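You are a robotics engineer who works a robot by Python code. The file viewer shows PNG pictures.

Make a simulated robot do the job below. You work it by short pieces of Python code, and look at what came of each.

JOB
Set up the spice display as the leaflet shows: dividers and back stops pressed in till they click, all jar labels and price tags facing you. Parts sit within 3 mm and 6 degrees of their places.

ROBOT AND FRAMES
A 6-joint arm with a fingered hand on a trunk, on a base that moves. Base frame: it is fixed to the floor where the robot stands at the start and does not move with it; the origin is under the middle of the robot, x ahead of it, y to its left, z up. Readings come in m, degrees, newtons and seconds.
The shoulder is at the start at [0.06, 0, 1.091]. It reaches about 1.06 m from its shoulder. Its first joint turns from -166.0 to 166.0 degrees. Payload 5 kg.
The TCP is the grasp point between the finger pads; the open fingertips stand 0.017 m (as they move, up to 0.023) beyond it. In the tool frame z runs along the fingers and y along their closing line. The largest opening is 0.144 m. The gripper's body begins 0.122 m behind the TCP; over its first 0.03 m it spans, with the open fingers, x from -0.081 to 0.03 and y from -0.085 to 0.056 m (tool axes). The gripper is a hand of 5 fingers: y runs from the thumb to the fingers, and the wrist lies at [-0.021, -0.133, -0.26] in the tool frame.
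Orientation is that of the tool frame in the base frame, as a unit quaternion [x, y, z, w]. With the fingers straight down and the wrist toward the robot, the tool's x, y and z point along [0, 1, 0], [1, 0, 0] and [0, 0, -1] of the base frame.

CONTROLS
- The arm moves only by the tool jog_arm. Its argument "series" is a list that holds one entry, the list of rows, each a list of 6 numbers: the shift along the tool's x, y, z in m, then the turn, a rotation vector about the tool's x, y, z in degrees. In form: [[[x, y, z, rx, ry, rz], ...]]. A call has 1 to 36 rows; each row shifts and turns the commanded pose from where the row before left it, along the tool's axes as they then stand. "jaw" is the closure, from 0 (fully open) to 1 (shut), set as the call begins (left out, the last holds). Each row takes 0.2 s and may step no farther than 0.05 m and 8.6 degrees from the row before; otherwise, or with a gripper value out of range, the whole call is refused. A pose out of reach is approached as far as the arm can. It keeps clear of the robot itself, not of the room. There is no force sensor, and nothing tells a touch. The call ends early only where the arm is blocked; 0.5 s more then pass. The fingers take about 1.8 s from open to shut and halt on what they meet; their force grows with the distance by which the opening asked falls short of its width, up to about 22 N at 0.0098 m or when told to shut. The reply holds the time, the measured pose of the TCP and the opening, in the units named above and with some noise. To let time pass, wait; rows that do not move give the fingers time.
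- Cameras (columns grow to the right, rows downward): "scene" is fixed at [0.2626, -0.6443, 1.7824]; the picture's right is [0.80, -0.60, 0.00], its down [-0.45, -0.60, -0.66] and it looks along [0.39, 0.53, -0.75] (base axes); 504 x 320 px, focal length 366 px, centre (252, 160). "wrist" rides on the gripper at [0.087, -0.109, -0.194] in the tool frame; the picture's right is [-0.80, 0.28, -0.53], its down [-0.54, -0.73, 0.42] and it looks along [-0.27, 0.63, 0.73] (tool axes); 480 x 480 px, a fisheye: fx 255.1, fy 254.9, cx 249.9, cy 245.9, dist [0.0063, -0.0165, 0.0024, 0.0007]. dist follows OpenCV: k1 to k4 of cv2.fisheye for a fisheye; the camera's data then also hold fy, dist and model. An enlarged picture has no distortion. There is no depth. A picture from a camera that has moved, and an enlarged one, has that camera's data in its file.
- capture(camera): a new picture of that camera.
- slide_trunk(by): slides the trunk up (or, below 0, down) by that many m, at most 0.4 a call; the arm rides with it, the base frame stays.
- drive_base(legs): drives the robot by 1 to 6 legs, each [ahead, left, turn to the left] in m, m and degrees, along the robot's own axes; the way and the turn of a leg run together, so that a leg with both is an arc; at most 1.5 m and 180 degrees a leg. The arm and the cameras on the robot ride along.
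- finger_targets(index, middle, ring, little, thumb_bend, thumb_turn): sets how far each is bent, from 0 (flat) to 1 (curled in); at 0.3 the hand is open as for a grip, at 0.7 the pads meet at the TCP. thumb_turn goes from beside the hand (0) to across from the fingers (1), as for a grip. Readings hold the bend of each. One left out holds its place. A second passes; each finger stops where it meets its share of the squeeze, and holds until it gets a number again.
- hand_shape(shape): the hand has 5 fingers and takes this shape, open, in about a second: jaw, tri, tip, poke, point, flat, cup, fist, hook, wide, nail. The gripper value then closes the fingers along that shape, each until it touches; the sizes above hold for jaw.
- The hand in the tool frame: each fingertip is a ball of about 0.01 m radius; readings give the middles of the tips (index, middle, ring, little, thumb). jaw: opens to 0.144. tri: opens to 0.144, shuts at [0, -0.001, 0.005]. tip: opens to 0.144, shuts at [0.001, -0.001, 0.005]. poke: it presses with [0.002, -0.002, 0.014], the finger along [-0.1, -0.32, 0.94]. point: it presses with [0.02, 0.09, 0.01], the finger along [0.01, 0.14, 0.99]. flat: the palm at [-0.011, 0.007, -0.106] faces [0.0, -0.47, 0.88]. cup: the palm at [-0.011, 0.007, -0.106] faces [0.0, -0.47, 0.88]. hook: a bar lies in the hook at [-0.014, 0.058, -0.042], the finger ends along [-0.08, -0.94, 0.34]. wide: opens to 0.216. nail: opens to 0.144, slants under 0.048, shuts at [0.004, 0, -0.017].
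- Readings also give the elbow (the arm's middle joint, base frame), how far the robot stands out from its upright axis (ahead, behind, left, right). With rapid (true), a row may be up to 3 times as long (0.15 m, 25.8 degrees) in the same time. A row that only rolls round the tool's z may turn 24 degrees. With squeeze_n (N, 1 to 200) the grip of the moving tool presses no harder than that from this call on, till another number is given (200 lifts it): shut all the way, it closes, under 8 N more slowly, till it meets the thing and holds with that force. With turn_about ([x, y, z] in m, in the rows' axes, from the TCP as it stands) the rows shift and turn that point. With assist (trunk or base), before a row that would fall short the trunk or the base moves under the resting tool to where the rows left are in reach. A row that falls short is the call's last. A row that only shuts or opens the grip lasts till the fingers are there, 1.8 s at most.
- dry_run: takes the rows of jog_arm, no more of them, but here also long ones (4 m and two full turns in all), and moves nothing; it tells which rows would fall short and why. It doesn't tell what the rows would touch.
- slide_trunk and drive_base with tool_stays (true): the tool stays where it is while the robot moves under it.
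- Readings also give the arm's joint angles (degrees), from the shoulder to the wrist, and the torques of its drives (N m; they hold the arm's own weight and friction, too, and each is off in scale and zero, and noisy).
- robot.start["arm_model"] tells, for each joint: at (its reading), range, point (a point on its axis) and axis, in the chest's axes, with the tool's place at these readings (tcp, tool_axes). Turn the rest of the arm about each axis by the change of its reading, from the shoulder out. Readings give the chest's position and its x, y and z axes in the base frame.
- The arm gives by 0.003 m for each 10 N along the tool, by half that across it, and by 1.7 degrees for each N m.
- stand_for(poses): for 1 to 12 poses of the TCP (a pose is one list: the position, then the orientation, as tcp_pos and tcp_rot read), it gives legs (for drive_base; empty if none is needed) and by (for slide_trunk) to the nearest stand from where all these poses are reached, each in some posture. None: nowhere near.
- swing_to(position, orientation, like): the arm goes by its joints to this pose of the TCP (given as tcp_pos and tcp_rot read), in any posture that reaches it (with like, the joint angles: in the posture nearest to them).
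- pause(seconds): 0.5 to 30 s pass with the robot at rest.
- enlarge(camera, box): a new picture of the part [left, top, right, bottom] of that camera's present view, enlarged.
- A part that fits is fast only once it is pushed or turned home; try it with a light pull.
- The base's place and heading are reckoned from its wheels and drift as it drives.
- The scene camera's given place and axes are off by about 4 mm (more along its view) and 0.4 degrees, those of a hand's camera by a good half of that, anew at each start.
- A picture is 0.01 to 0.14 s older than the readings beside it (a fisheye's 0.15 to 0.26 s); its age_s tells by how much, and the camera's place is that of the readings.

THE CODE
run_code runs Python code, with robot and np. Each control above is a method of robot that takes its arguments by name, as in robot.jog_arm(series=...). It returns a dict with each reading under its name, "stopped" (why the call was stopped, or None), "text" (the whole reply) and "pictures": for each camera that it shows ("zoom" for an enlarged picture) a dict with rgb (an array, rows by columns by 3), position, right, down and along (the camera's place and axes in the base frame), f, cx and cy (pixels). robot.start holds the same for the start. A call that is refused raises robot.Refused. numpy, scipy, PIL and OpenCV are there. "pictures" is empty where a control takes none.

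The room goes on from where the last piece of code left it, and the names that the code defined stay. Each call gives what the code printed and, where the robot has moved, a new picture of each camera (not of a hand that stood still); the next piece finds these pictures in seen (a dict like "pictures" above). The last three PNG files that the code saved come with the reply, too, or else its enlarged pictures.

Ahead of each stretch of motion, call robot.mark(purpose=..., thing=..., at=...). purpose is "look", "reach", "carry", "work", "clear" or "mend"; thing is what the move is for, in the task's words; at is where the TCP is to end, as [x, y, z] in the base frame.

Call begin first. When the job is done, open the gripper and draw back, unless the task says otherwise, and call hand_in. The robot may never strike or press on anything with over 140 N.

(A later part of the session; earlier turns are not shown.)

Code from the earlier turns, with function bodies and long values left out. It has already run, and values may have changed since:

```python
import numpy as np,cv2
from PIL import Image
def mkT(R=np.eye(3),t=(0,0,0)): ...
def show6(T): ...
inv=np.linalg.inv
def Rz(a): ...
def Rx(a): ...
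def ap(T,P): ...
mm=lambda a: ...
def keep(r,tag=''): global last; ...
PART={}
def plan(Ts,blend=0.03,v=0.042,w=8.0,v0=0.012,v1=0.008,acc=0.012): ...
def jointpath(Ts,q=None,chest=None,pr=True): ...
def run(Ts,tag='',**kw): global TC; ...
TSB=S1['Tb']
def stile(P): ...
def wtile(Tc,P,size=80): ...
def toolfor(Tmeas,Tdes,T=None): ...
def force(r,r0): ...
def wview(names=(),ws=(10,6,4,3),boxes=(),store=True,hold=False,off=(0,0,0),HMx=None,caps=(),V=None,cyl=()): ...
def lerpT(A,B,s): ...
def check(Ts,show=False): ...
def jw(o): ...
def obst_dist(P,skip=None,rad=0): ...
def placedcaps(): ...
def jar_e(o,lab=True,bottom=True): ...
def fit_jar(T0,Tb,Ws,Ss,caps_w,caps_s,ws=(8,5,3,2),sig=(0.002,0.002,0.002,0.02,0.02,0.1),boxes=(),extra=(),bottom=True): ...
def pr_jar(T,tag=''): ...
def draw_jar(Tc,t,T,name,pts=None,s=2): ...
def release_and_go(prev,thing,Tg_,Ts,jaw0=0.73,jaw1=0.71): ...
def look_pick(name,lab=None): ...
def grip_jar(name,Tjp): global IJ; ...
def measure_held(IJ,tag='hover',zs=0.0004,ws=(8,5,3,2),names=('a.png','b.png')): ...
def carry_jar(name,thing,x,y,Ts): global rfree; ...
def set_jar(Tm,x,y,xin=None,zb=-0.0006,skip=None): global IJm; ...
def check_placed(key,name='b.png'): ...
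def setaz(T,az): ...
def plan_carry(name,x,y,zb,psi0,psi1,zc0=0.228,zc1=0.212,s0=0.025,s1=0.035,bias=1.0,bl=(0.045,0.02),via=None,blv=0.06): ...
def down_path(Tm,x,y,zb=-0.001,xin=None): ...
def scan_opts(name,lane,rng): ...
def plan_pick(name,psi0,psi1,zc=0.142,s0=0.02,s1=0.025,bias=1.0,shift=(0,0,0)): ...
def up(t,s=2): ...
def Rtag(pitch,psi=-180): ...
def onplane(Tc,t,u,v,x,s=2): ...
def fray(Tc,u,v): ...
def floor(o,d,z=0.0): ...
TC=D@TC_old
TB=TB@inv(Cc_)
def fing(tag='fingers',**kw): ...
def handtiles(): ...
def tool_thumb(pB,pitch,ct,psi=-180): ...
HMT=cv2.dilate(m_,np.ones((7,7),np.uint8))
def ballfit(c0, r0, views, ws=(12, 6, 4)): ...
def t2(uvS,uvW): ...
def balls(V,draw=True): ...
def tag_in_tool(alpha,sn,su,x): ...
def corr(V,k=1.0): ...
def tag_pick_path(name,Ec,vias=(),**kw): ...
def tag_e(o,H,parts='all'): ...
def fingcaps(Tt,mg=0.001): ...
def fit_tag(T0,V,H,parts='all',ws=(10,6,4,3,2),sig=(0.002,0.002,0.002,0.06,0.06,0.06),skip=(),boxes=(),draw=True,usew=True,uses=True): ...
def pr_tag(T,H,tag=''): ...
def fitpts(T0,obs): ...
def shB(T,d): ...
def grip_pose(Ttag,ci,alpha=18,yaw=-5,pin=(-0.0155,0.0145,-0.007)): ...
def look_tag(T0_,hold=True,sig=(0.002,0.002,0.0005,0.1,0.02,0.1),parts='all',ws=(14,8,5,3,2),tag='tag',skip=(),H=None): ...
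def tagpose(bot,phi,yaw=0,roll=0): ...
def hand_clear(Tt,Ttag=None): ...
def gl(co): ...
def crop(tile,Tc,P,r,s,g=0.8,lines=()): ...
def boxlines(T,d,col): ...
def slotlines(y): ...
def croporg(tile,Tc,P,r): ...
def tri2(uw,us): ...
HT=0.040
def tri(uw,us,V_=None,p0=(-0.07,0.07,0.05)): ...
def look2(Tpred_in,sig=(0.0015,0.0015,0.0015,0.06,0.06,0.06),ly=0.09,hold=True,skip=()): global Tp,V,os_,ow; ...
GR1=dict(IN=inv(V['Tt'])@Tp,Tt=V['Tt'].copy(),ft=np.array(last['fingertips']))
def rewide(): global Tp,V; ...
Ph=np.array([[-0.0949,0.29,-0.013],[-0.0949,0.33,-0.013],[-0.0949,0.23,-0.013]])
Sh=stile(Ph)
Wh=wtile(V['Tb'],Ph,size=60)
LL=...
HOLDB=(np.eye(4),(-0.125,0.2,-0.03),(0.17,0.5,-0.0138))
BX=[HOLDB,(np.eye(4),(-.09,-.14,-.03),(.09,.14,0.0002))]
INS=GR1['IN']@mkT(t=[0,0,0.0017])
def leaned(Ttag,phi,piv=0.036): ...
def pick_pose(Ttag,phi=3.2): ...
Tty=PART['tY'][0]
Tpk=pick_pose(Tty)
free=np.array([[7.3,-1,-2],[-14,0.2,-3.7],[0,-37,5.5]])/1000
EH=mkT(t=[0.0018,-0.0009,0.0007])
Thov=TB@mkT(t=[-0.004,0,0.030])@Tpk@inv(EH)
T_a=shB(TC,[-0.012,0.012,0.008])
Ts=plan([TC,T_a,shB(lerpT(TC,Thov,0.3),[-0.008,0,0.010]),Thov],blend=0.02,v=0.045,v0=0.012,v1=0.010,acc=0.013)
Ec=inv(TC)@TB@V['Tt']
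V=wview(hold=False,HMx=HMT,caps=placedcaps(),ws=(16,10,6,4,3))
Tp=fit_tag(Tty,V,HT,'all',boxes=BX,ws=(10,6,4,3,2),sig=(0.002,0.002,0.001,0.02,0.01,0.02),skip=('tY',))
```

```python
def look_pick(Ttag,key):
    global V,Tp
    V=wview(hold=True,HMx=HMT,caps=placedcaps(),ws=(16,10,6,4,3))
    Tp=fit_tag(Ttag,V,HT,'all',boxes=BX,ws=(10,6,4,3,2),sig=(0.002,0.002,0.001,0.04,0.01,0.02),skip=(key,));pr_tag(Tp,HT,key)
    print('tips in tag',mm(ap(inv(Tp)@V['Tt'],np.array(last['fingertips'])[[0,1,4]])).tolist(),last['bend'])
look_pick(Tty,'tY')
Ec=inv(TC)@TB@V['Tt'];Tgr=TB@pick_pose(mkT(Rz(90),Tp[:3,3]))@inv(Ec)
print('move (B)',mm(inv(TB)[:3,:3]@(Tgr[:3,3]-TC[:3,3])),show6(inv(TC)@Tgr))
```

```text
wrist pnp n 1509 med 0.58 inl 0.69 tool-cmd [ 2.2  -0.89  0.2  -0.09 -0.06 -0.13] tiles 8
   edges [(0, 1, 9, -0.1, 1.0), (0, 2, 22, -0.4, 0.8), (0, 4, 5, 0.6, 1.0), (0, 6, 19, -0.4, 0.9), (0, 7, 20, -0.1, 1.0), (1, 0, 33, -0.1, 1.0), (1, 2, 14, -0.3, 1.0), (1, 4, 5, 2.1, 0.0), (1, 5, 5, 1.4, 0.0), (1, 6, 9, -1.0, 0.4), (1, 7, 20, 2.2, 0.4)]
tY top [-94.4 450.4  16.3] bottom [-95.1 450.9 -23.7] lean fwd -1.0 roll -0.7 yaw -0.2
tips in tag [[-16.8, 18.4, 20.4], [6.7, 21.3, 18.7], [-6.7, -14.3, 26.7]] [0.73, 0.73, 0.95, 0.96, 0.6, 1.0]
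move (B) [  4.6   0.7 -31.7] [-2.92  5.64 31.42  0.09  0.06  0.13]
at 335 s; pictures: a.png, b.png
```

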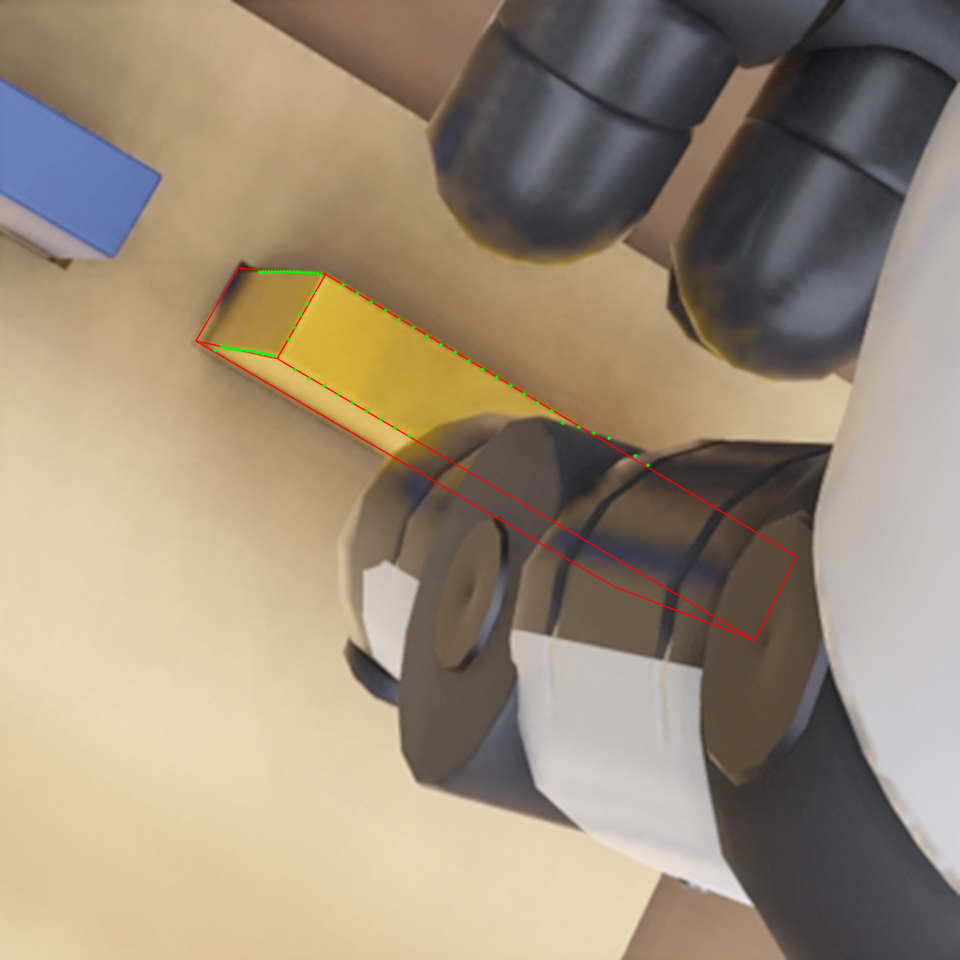

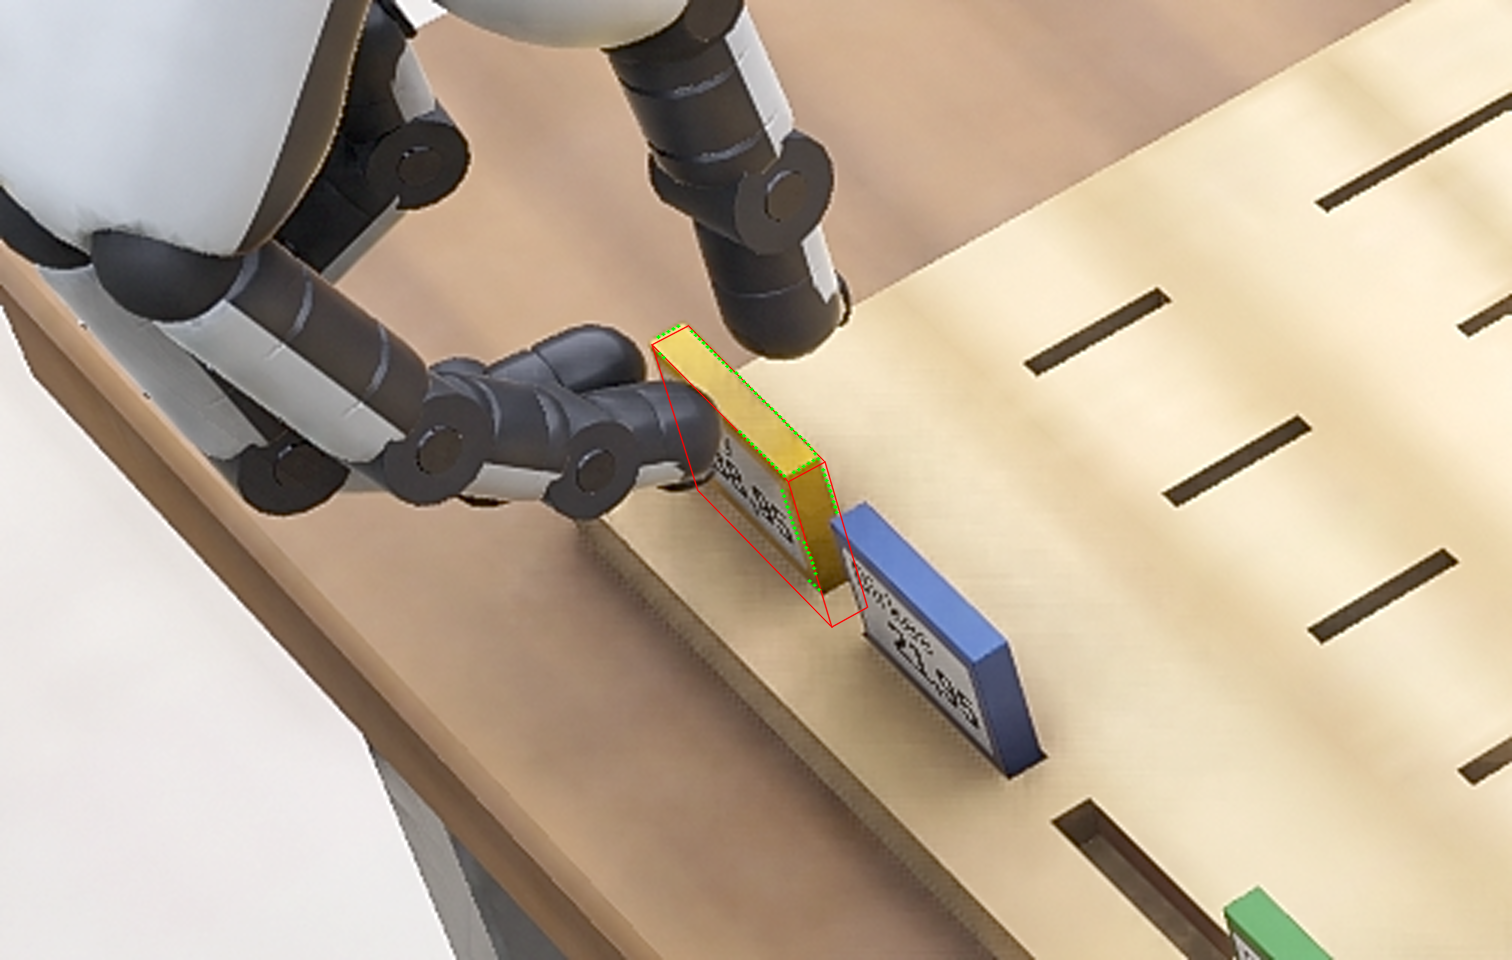

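```python
Tr=TC.copy()
Ts=[shB(Tr,d_) for d_ in ([0.0015,0.0003,-0.004],[0.0027,0.0006,-0.012],[0.0028,0.0007,-0.021],[0.003,0.0007,-0.028],[0.0044,0.0007,-0.0306])];Ts+=[Ts[-1]]
run(Ts,'down');print(mm(np.array(last['fingertips'])[[0,1,4]]).tolist());rfree=last
fing('pinch',thumb_bend=0.665)
print('force',force(last,rfree))
look_pick(leaned(Tty,3),'tY');print('vs wanted',show6(inv(INS)@inv(V['Tt'])@Tp),'pitch',np.degrees(np.arcsin(V['Tt'][0,2])).round(1))
```

```text
down t 336.8 stopped None read-cmd(tool) [ 1.47  2.03 -1.3  -0.08  0.22  0.07] w 0.0202 q [-10.9   9.6 127.3 -23.5  72.7 165.9] chest z 1.0917
[[7.2, 0.0, 0.4], [-14.7, 1.1, -2.8], [-0.8, -34.2, 4.3]]
pinch t 338.1 None w 0.0114 [0.73, 0.73, 0.95, 0.96, 0.68, 1.0] [[8.0, 1.4, 0.6], [-15.1, 1.6, -1.2], [-34.6, -10.0, -79.1], [-51.4, -11.5, -88.5], [0.6, -22.6, 6.6]]
force [-0.6 -1.1 -2.6]
wrist pnp n 1366 med 0.71 inl 0.72 tool-cmd [ 1.33  0.05  0.   -0.07  0.21 -0.06] tiles 6
   edges [(0, 1, 6, -0.7, 1.0), (0, 2, 20, -0.0, 1.0), (0, 4, 5, -0.0, 1.0), (0, 6, 23, 0.2, 0.7), (0, 7, 23, -0.1, 0.9), (1, 0, 27, -0.4, 0.9), (1, 2, 33, -0.2, 1.0), (1, 4, 5, -2.3, 0.0), (1, 5, 5, -1.8, 0.0), (1, 6, 11, 1.1, 0.5), (1, 7, 22, -0.4, 0.7), (1, 8, 12, -0.3, 0.8)]
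tY top [-99.  449.9  19.3] bottom [-94.7 449.7 -20.4] lean fwd 6.2 roll 0.3 yaw -0.5
tips in tag [[-15.3, 12.2, -13.5], [7.9, 13.8, -13.3], [-6.9, -12.2, -14.7]] [0.73, 0.73, 0.95, 0.96, 0.68, 1.0]
vs wanted [-1.28  1.29  2.3  -3.1   0.14 -0.51] pitch 18.6
at 338 s; pictures: scene, wrist, a.png, b.png
```

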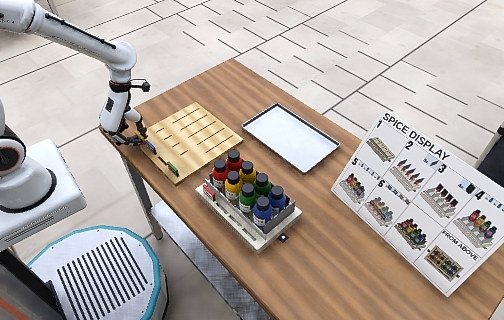

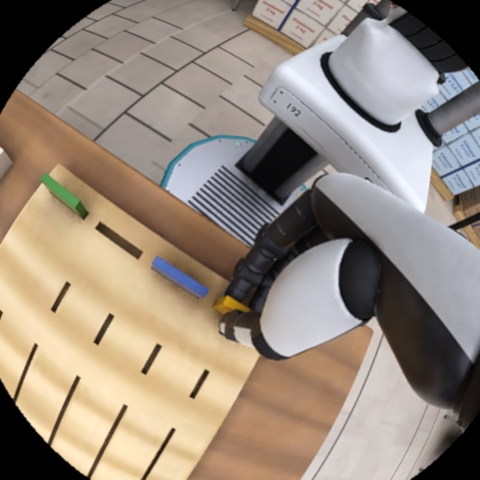

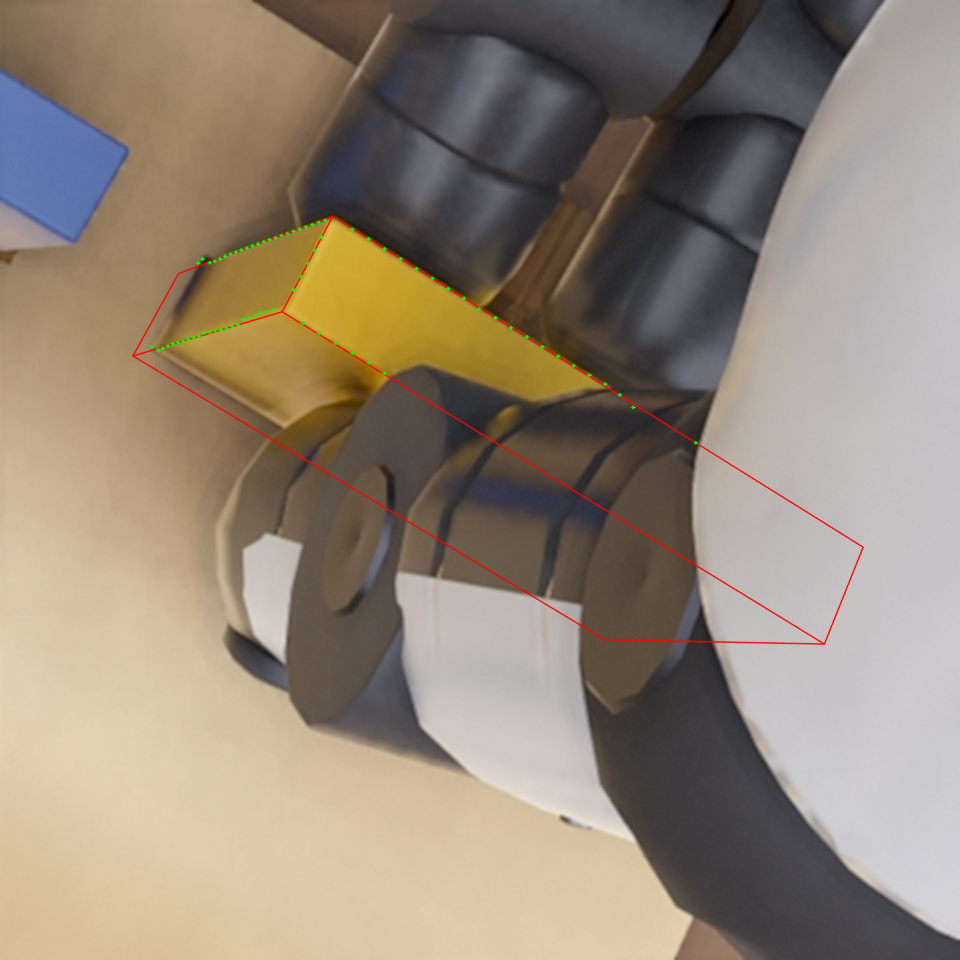

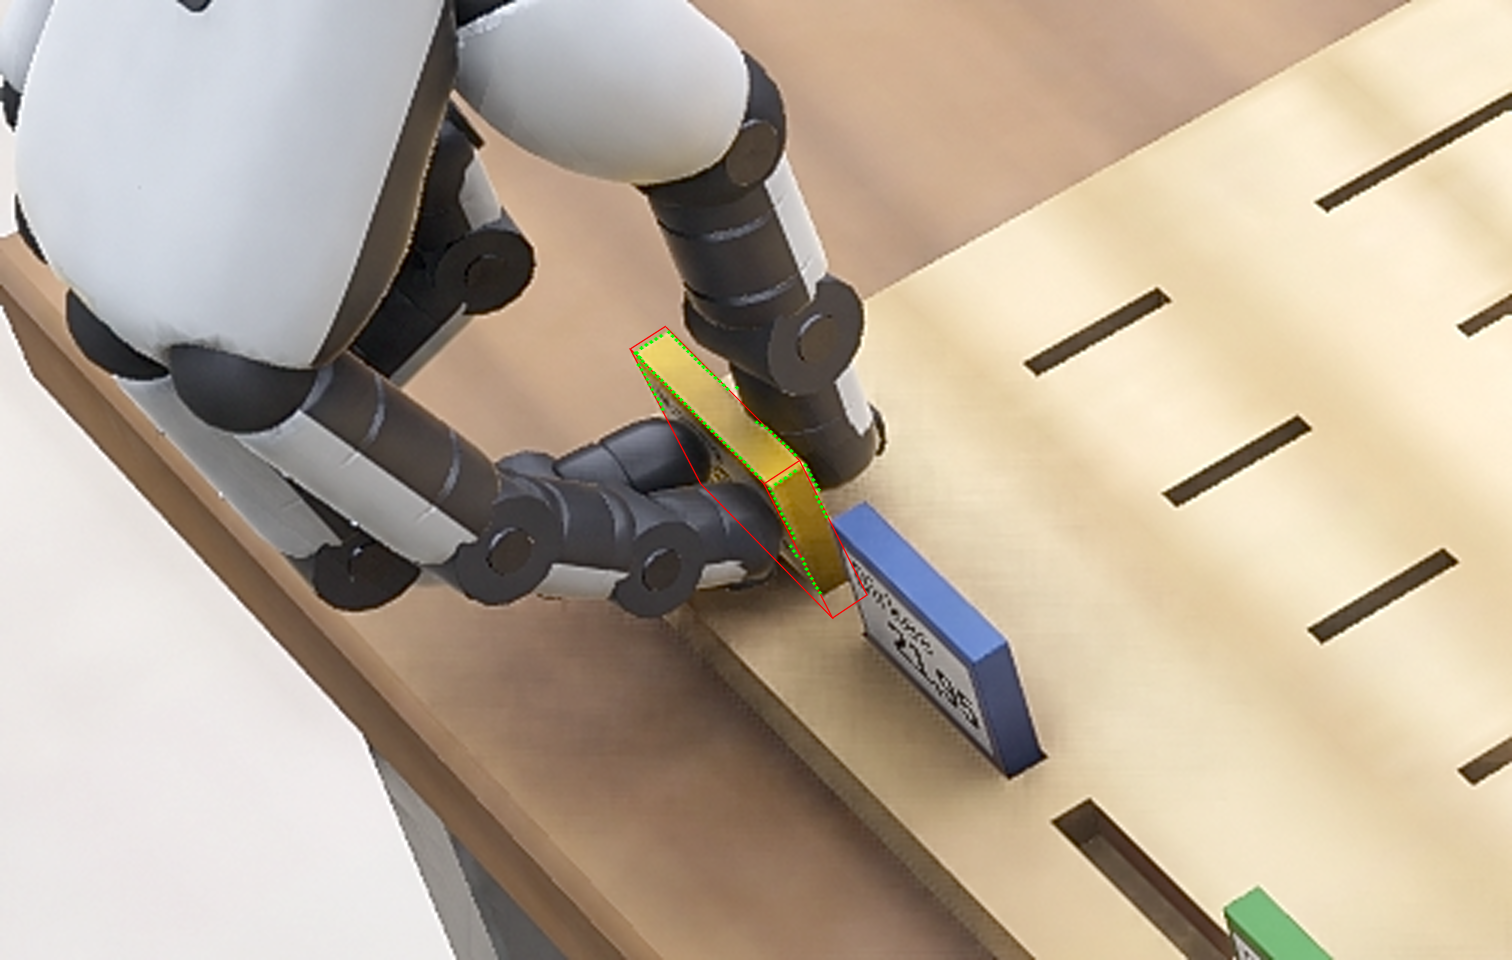

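```python
INp=inv(V['Tt'])@Tp;HELD=PART.pop('tY')
robot.mark(purpose='carry',thing='yellow price tag',at=(TB@np.r_[-0.085,0.03,0.03,1])[:3].tolist())
Tr=TC.copy()
Ts=[shB(Tr,d_) for d_ in ([0.0012,0,0.0003],[0.0022,0,0.002],[0.0022,0,0.006],[0.002,0,0.013],[0.002,0,0.021])];Ts+=[Ts[-1]]*2
run(Ts,'lift')
look2(INp@mkT(t=[0,0,-0.012])@mkT(Rx(3))@mkT(t=[0,0,0.011]),sig=(0.002,0.002,0.002,0.1,0.06,0.1),ly=0.45);print('in-hand change',show6(inv(INp)@inv(V['Tt'])@Tp),'pitch',np.degrees(np.arcsin(V['Tt'][0,2])).round(1),mm(np.array(last['fingertips'])[[0,1,4]]).tolist())
```

```text
lift t 339.6 stopped None read-cmd(tool) [ 1.99  2.43 -0.34  0.08  0.23  0.08] w 0.0106 q [-10.8   7.4 126.3 -24.8  76.6 164.3] chest z 1.0916
wrist pnp n 1425 med 0.71 inl 0.61 tool-cmd [ 2.44  0.92  0.33 -0.14 -0.05 -0.21] tiles 7
   edges [(0, 0, 7, -1.5, 0.0), (0, 1, 6, -0.9, 0.8), (0, 2, 19, 0.0, 1.0), (0, 3, 5, 0.1, 1.0), (0, 4, 5, 0.1, 1.0), (0, 6, 25, 0.0, 0.6), (0, 7, 26, -0.1, 1.0), (1, 0, 23, -0.3, 1.0), (1, 1, 15, -0.1, 1.0), (1, 2, 33, -0.1, 1.0), (1, 3, 3, 2.2, 0.0), (1, 4, 5, -1.9, 0.0), (1, 5, 5, -1.5, 0.0), (1, 6, 23, -0.1, 1.0), (1, 7, 26, -0.5, 0.9), (1, 8, 11, -0.8, 0.8)]
tag top [-99.4 448.6  38.7] bottom [-95.3 448.5  -1.1] lean fwd 5.9 roll 0.1 yaw -0.5
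right end bottom [-95.5 423.5  -1. ] left end bottom [-95.1 473.5  -1.2]
tips in tag [[-14.6, 12.2, -13.1], [6.9, 11.8, -13.0], [-7.4, -11.5, -12.7]] [0.72, 0.73, 0.95, 0.96, 0.67, 1.0]
in-hand change [-0.13  1.79 -0.98  0.23  0.05 -0.23] pitch 18.5 [[7.3, 3.3, 0.7], [-14.1, 1.6, -0.5], [1.2, -20.3, 5.1]]
at 340 s; pictures: scene, wrist, a.png, b.png, c.png
```

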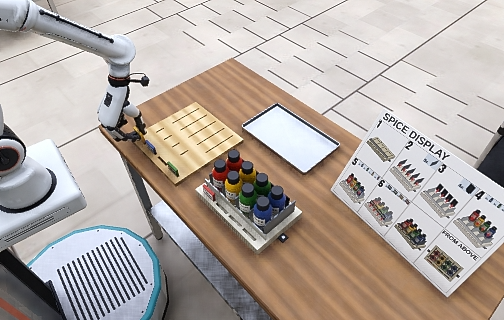

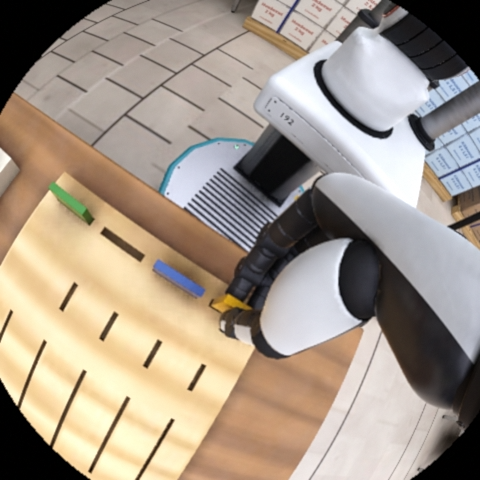

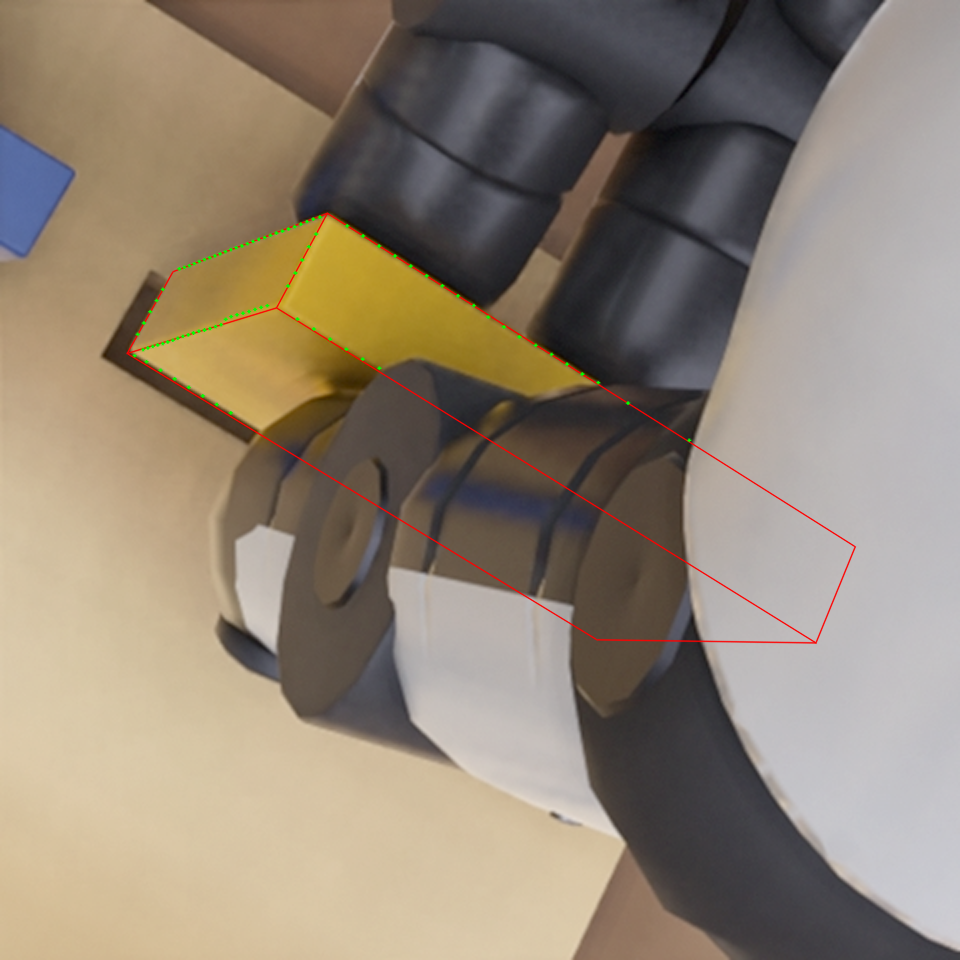

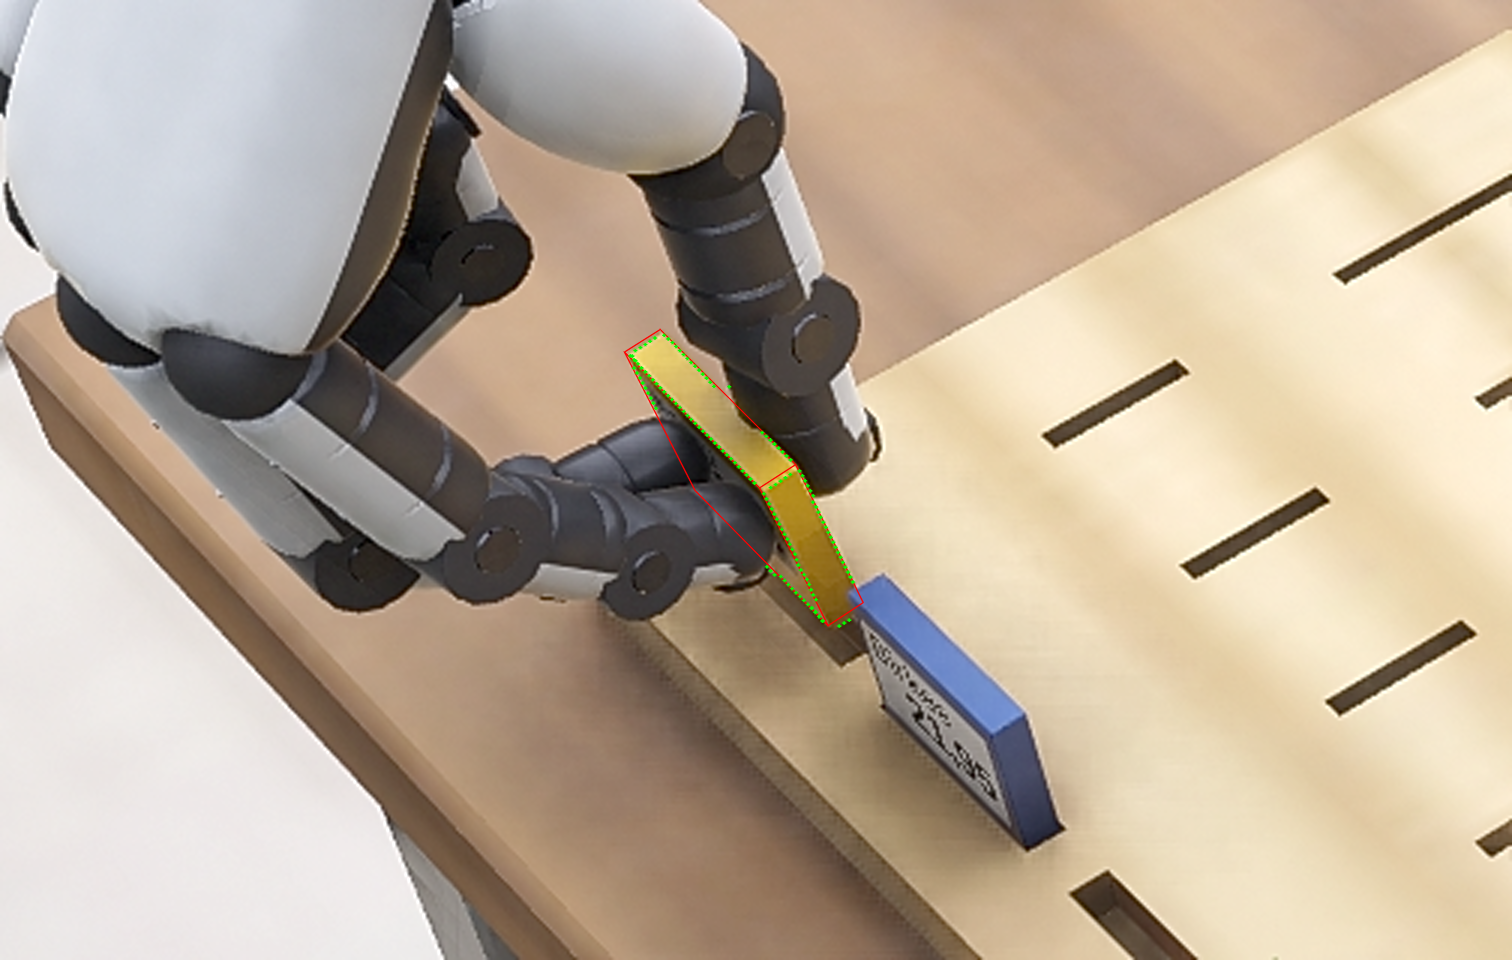

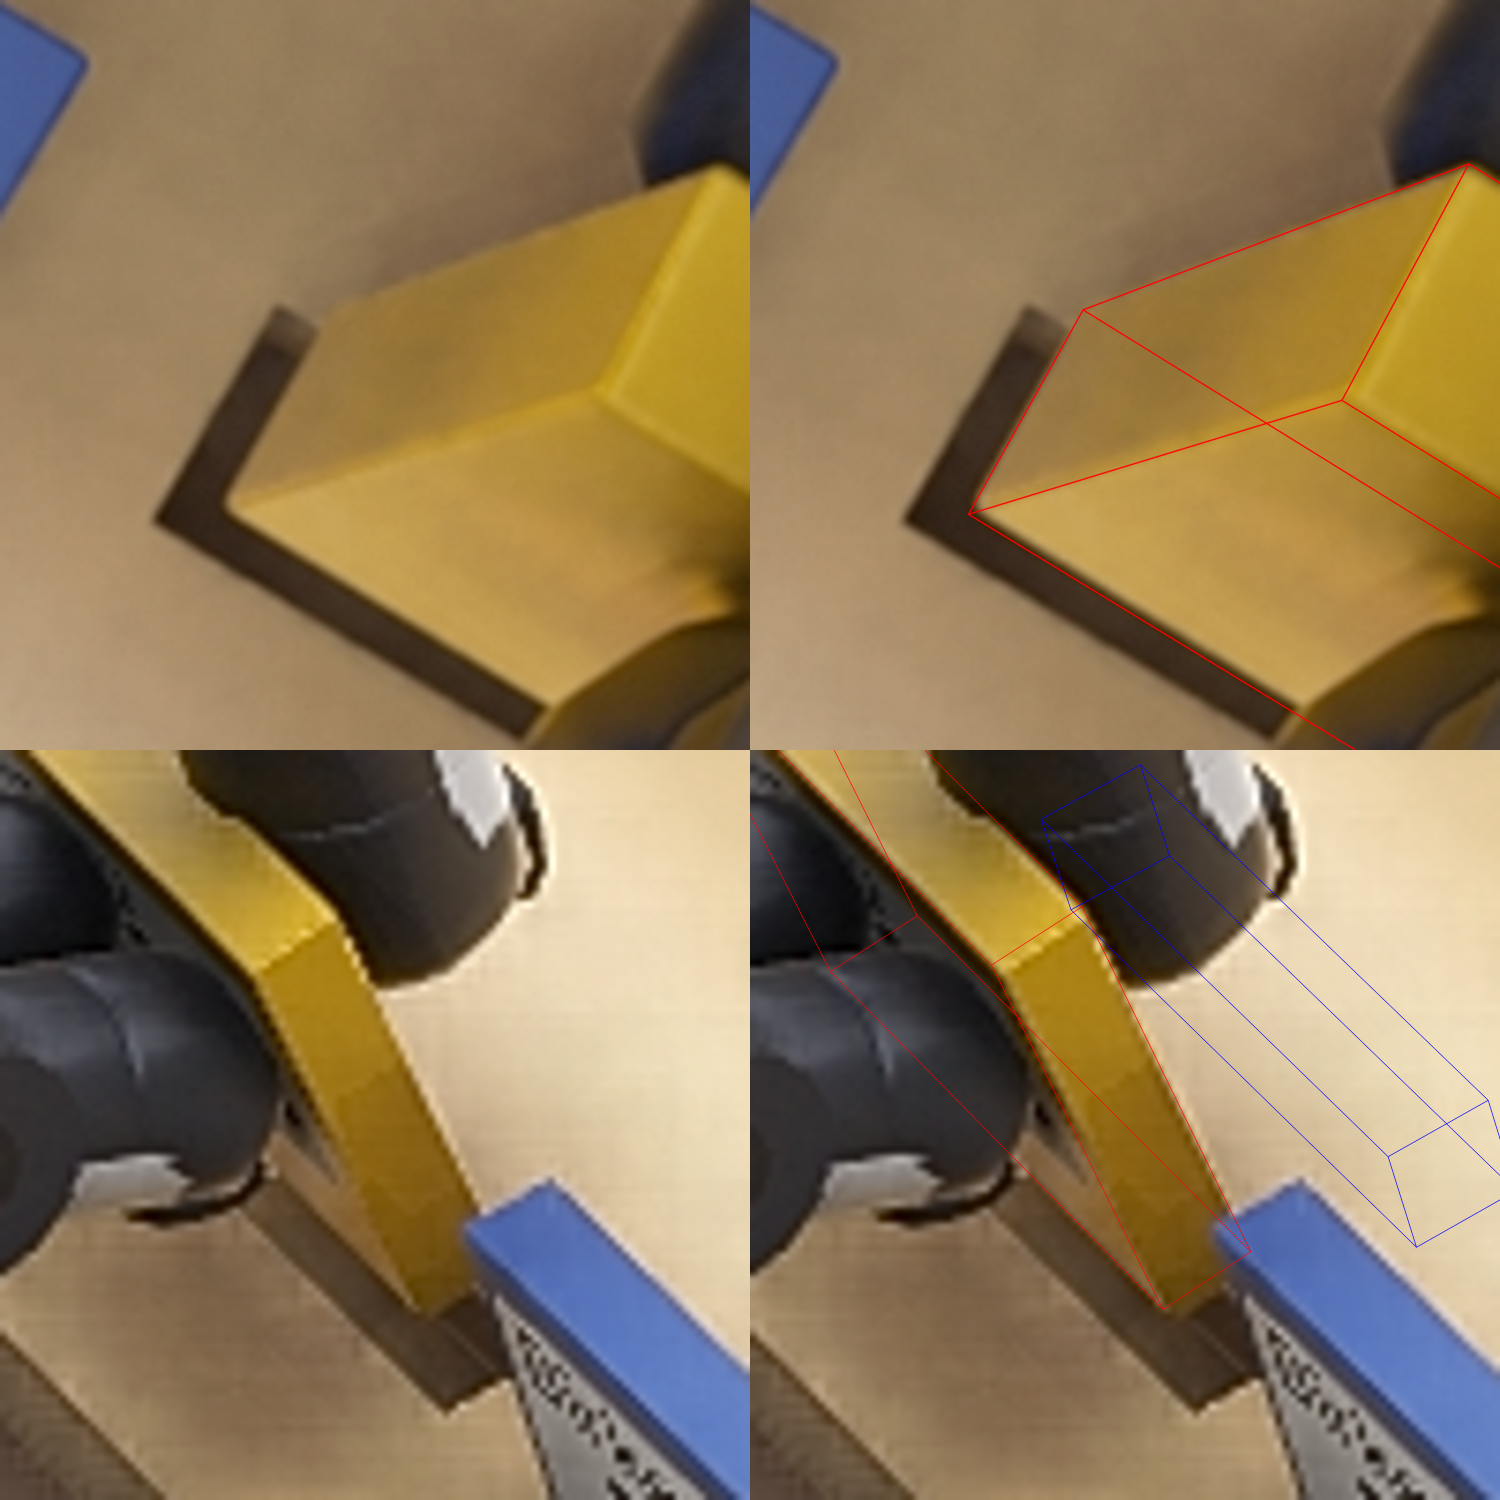

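```python
def carry_path(Tp_,ly,hover=(-0.078,0.008),phi=7,zc=0.028,ytop=None):
    Th_=tagpose([hover[0],ly,hover[1]],phi);Tg_=toolfor(Tp_,Th_)
    b0=ap(Tp_,[0,0,-HT]);up_=shB(TC,[0,-0.003,zc-b0[2]])
    mid=shB(Tg_,[-0.094-hover[0],0.034,zc-hover[1]-0.002]);pre=shB(Tg_,[-0.007,0.004,0.006])
    return plan([TC,up_,mid,pre,Tg_],blend=0.02,v=0.040,v0=0.012,v1=0.005,acc=0.011)+[Tg_,Tg_]
def tag_clear(Tg_):
    P=np.array([[x,y,z] for x in np.linspace(-.025,.025,6) for y in (-.004,.004) for z in (0,-.014,-.028,-.042)]);return obst_dist(ap(Tg_,P))
def show_path(Ts_,IN_):
    Ec_=inv(TC)@TB@V['Tt']
    for T in Ts_[:-2]:
        Tt_=inv(TB)@T@Ec_;print(mm(ap(Tt_@IN_,[0,0,-HT])).round(0),'tag',tag_clear(Tt_@IN_),'hand',hand_clear(Tt_))
INp=inv(V['Tt'])@Tp
Ts=carry_path(Tp,0.03);show_path(Ts,INp)
okp=check(Ts)
```

```text
[-95. 447.  11.] tag (13, 'tB') hand ((22, 'tB'), 99)
[-95. 437.  26.] tag (7, 'tB') hand ((28, 'tB'), 99)
[-95. 410.  28.] tag (8, 'tB') hand ((27, 'tB'), 99)
[-95. 375.  28.] tag (8, 'tB') hand ((27, 'tB'), 99)
[-95. 336.  27.] tag (7, 'tB') hand ((30, 'tB'), 99)
[-95. 296.  27.] tag (7, 'tG') hand ((27, 'tG'), 99)
[-95. 257.  27.] tag (7, 'tG') hand ((26, 'tG'), 99)
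[-94. 217.  27.] tag (7, 'tG') hand ((26, 'tG'), 99)
[-94. 178.  27.] tag (25, 'tG') hand ((45, 'tG'), 99)
[-94. 140.  26.] tag (12, 'T1') hand ((18, 'T1'), np.float64(33.6))
[-94. 106.  26.] tag (12, 'T1') hand ((13, 'T1'), np.float64(33.4))
[-94.  79.  26.] tag (12, 'T1') hand ((13, 'T1'), np.float64(33.2))
[-92.  57.  23.] tag (9, 'T1') hand ((14, 'T1'), np.float64(29.1))
[-87.  42.  17.] tag (5, 'T1') hand ((11, 'pYf'), np.float64(21.9))
[-82.  33.  12.] tag (8, 'T1') hand ((7, 'pYf'), np.float64(14.9))
[-78.  30.   8.] tag (10, 'T1') hand ((3, 'pYf'), np.float64(9.3))
rows 18 end [ 37.  28.  95. -39.  80. 121.] max step [5. 3. 4. 2. 3. 4.] min|j5| 77.0 elbow 95.0 126.0 err 0.0
every row is in reach
at 340 s; pictures: scene, wrist
```

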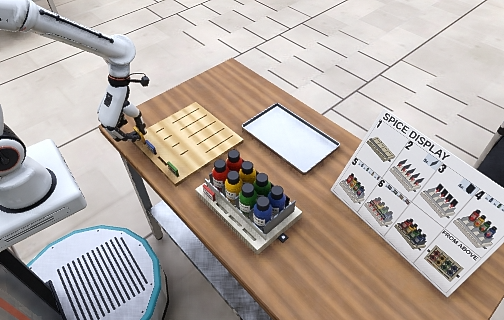

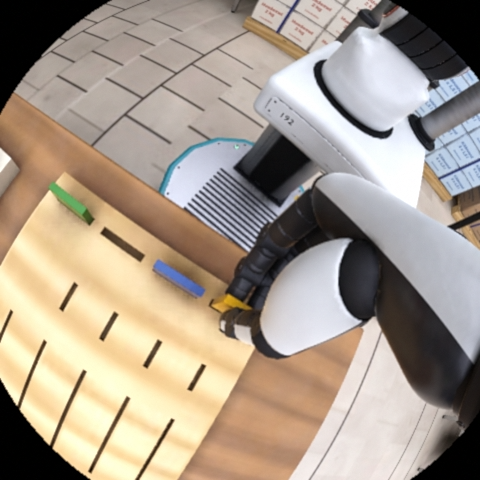

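```python
def carry_path(Tp_,ly,hover=(-0.078,0.008),phi=7,zc=0.031):
    Th_=tagpose([hover[0],ly,hover[1]],phi);Tg_=toolfor(Tp_,Th_)
    b0=ap(Tp_,[0,0,-HT]);up_=shB(TC,[0,-0.002,zc-b0[2]])
    mid=shB(Tg_,[-0.096-hover[0],0.026,zc-hover[1]-0.004]);pre=shB(Tg_,[-0.009,0.002,0.007])
    return plan([TC,up_,mid,pre,Tg_],blend=0.018,v=0.040,v0=0.012,v1=0.005,acc=0.011)+[Tg_,Tg_]
Ts=carry_path(Tp,0.03);Ec=inv(TC)@TB@V['Tt']
cl=[tag_clear(inv(TB)@lerpT(a_,b_,s_)@Ec@INp) for a_,b_ in zip([TC]+Ts[:-1],Ts) for s_ in (0.5,1)];print(min(cl))
if min(cl)[0]>=7 and check(Ts):
    run(Ts,'carry')
    look2(INp,sig=(0.002,0.002,0.002,0.1,0.06,0.1),ly=0.03);print('in-hand change',show6(inv(INp)@inv(V['Tt'])@Tp),'pitch',np.degrees(np.arcsin(V['Tt'][0,2])).round(1),mm(np.array(last['fingertips'])[[0,1,4]]).tolist(),hand_clear(V['Tt']))
```

```text
(7, 'T1')
rows 19 end [ 37.  28.  95. -39.  80. 121.] max step [5. 3. 4. 1. 3. 4.] min|j5| 77.0 elbow 95.0 126.0 err 0.0
every row is in reach
carry t 344.3 stopped None read-cmd(tool) [ 0.78  2.28 -1.25 -0.09  0.09  0.15] w 0.0105 q [ 36.5  28.2  94.9 -38.8  79.9 121. ] chest z 1.0901
wrist pnp n 1093 med 0.47 inl 0.78 tool-cmd [ 2.47 -0.3   1.23  0.12 -0.06 -0.08] tiles 14
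   edges [(0, 0, 7, 0.4, 1.0), (0, 1, 6, -0.5, 0.8), (0, 2, 18, -0.8, 0.7), (0, 3, 5, 0.5, 1.0), (0, 4, 5, 1.7, 0.4), (0, 6, 26, 0.9, 0.8), (0, 7, 26, -0.4, 1.0), (1, 0, 25, -0.3, 1.0), (1, 1, 8, 0.3, 0.8), (1, 2, 33, -0.4, 1.0), (1, 3, 5, -1.8, 0.0), (1, 4, 5, -0.8, 1.0), (1, 5, 5, 1.5, 0.0), (1, 6, 26, -1.0, 0.5), (1, 7, 26, 0.1, 1.0), (1, 8, 15, 0.8, 0.9)]
tag top [-81.5  30.1  47.2] bottom [-76.6  30.    7.6] lean fwd 7.1 roll 0.0 yaw -1.0
right end bottom [-77.    5.    7.6] left end bottom [-76.1  55.    7.6]
tips in tag [[-14.9, 11.9, -13.1], [6.6, 11.8, -12.9], [-7.3, -11.7, -12.6]] [0.72, 0.73, 0.95, 0.96, 0.67, 1.0]
in-hand change [ 0.16  0.06 -0.06  0.12  0.18 -0.91] pitch 19.9 [[7.3, 3.3, 0.7], [-14.1, 1.6, -0.5], [1.2, -20.3, 5.1]] ((1, 'pYf'), np.float64(8.0))
at 344 s; pictures: scene, wrist, a.png, b.png, c.png
```

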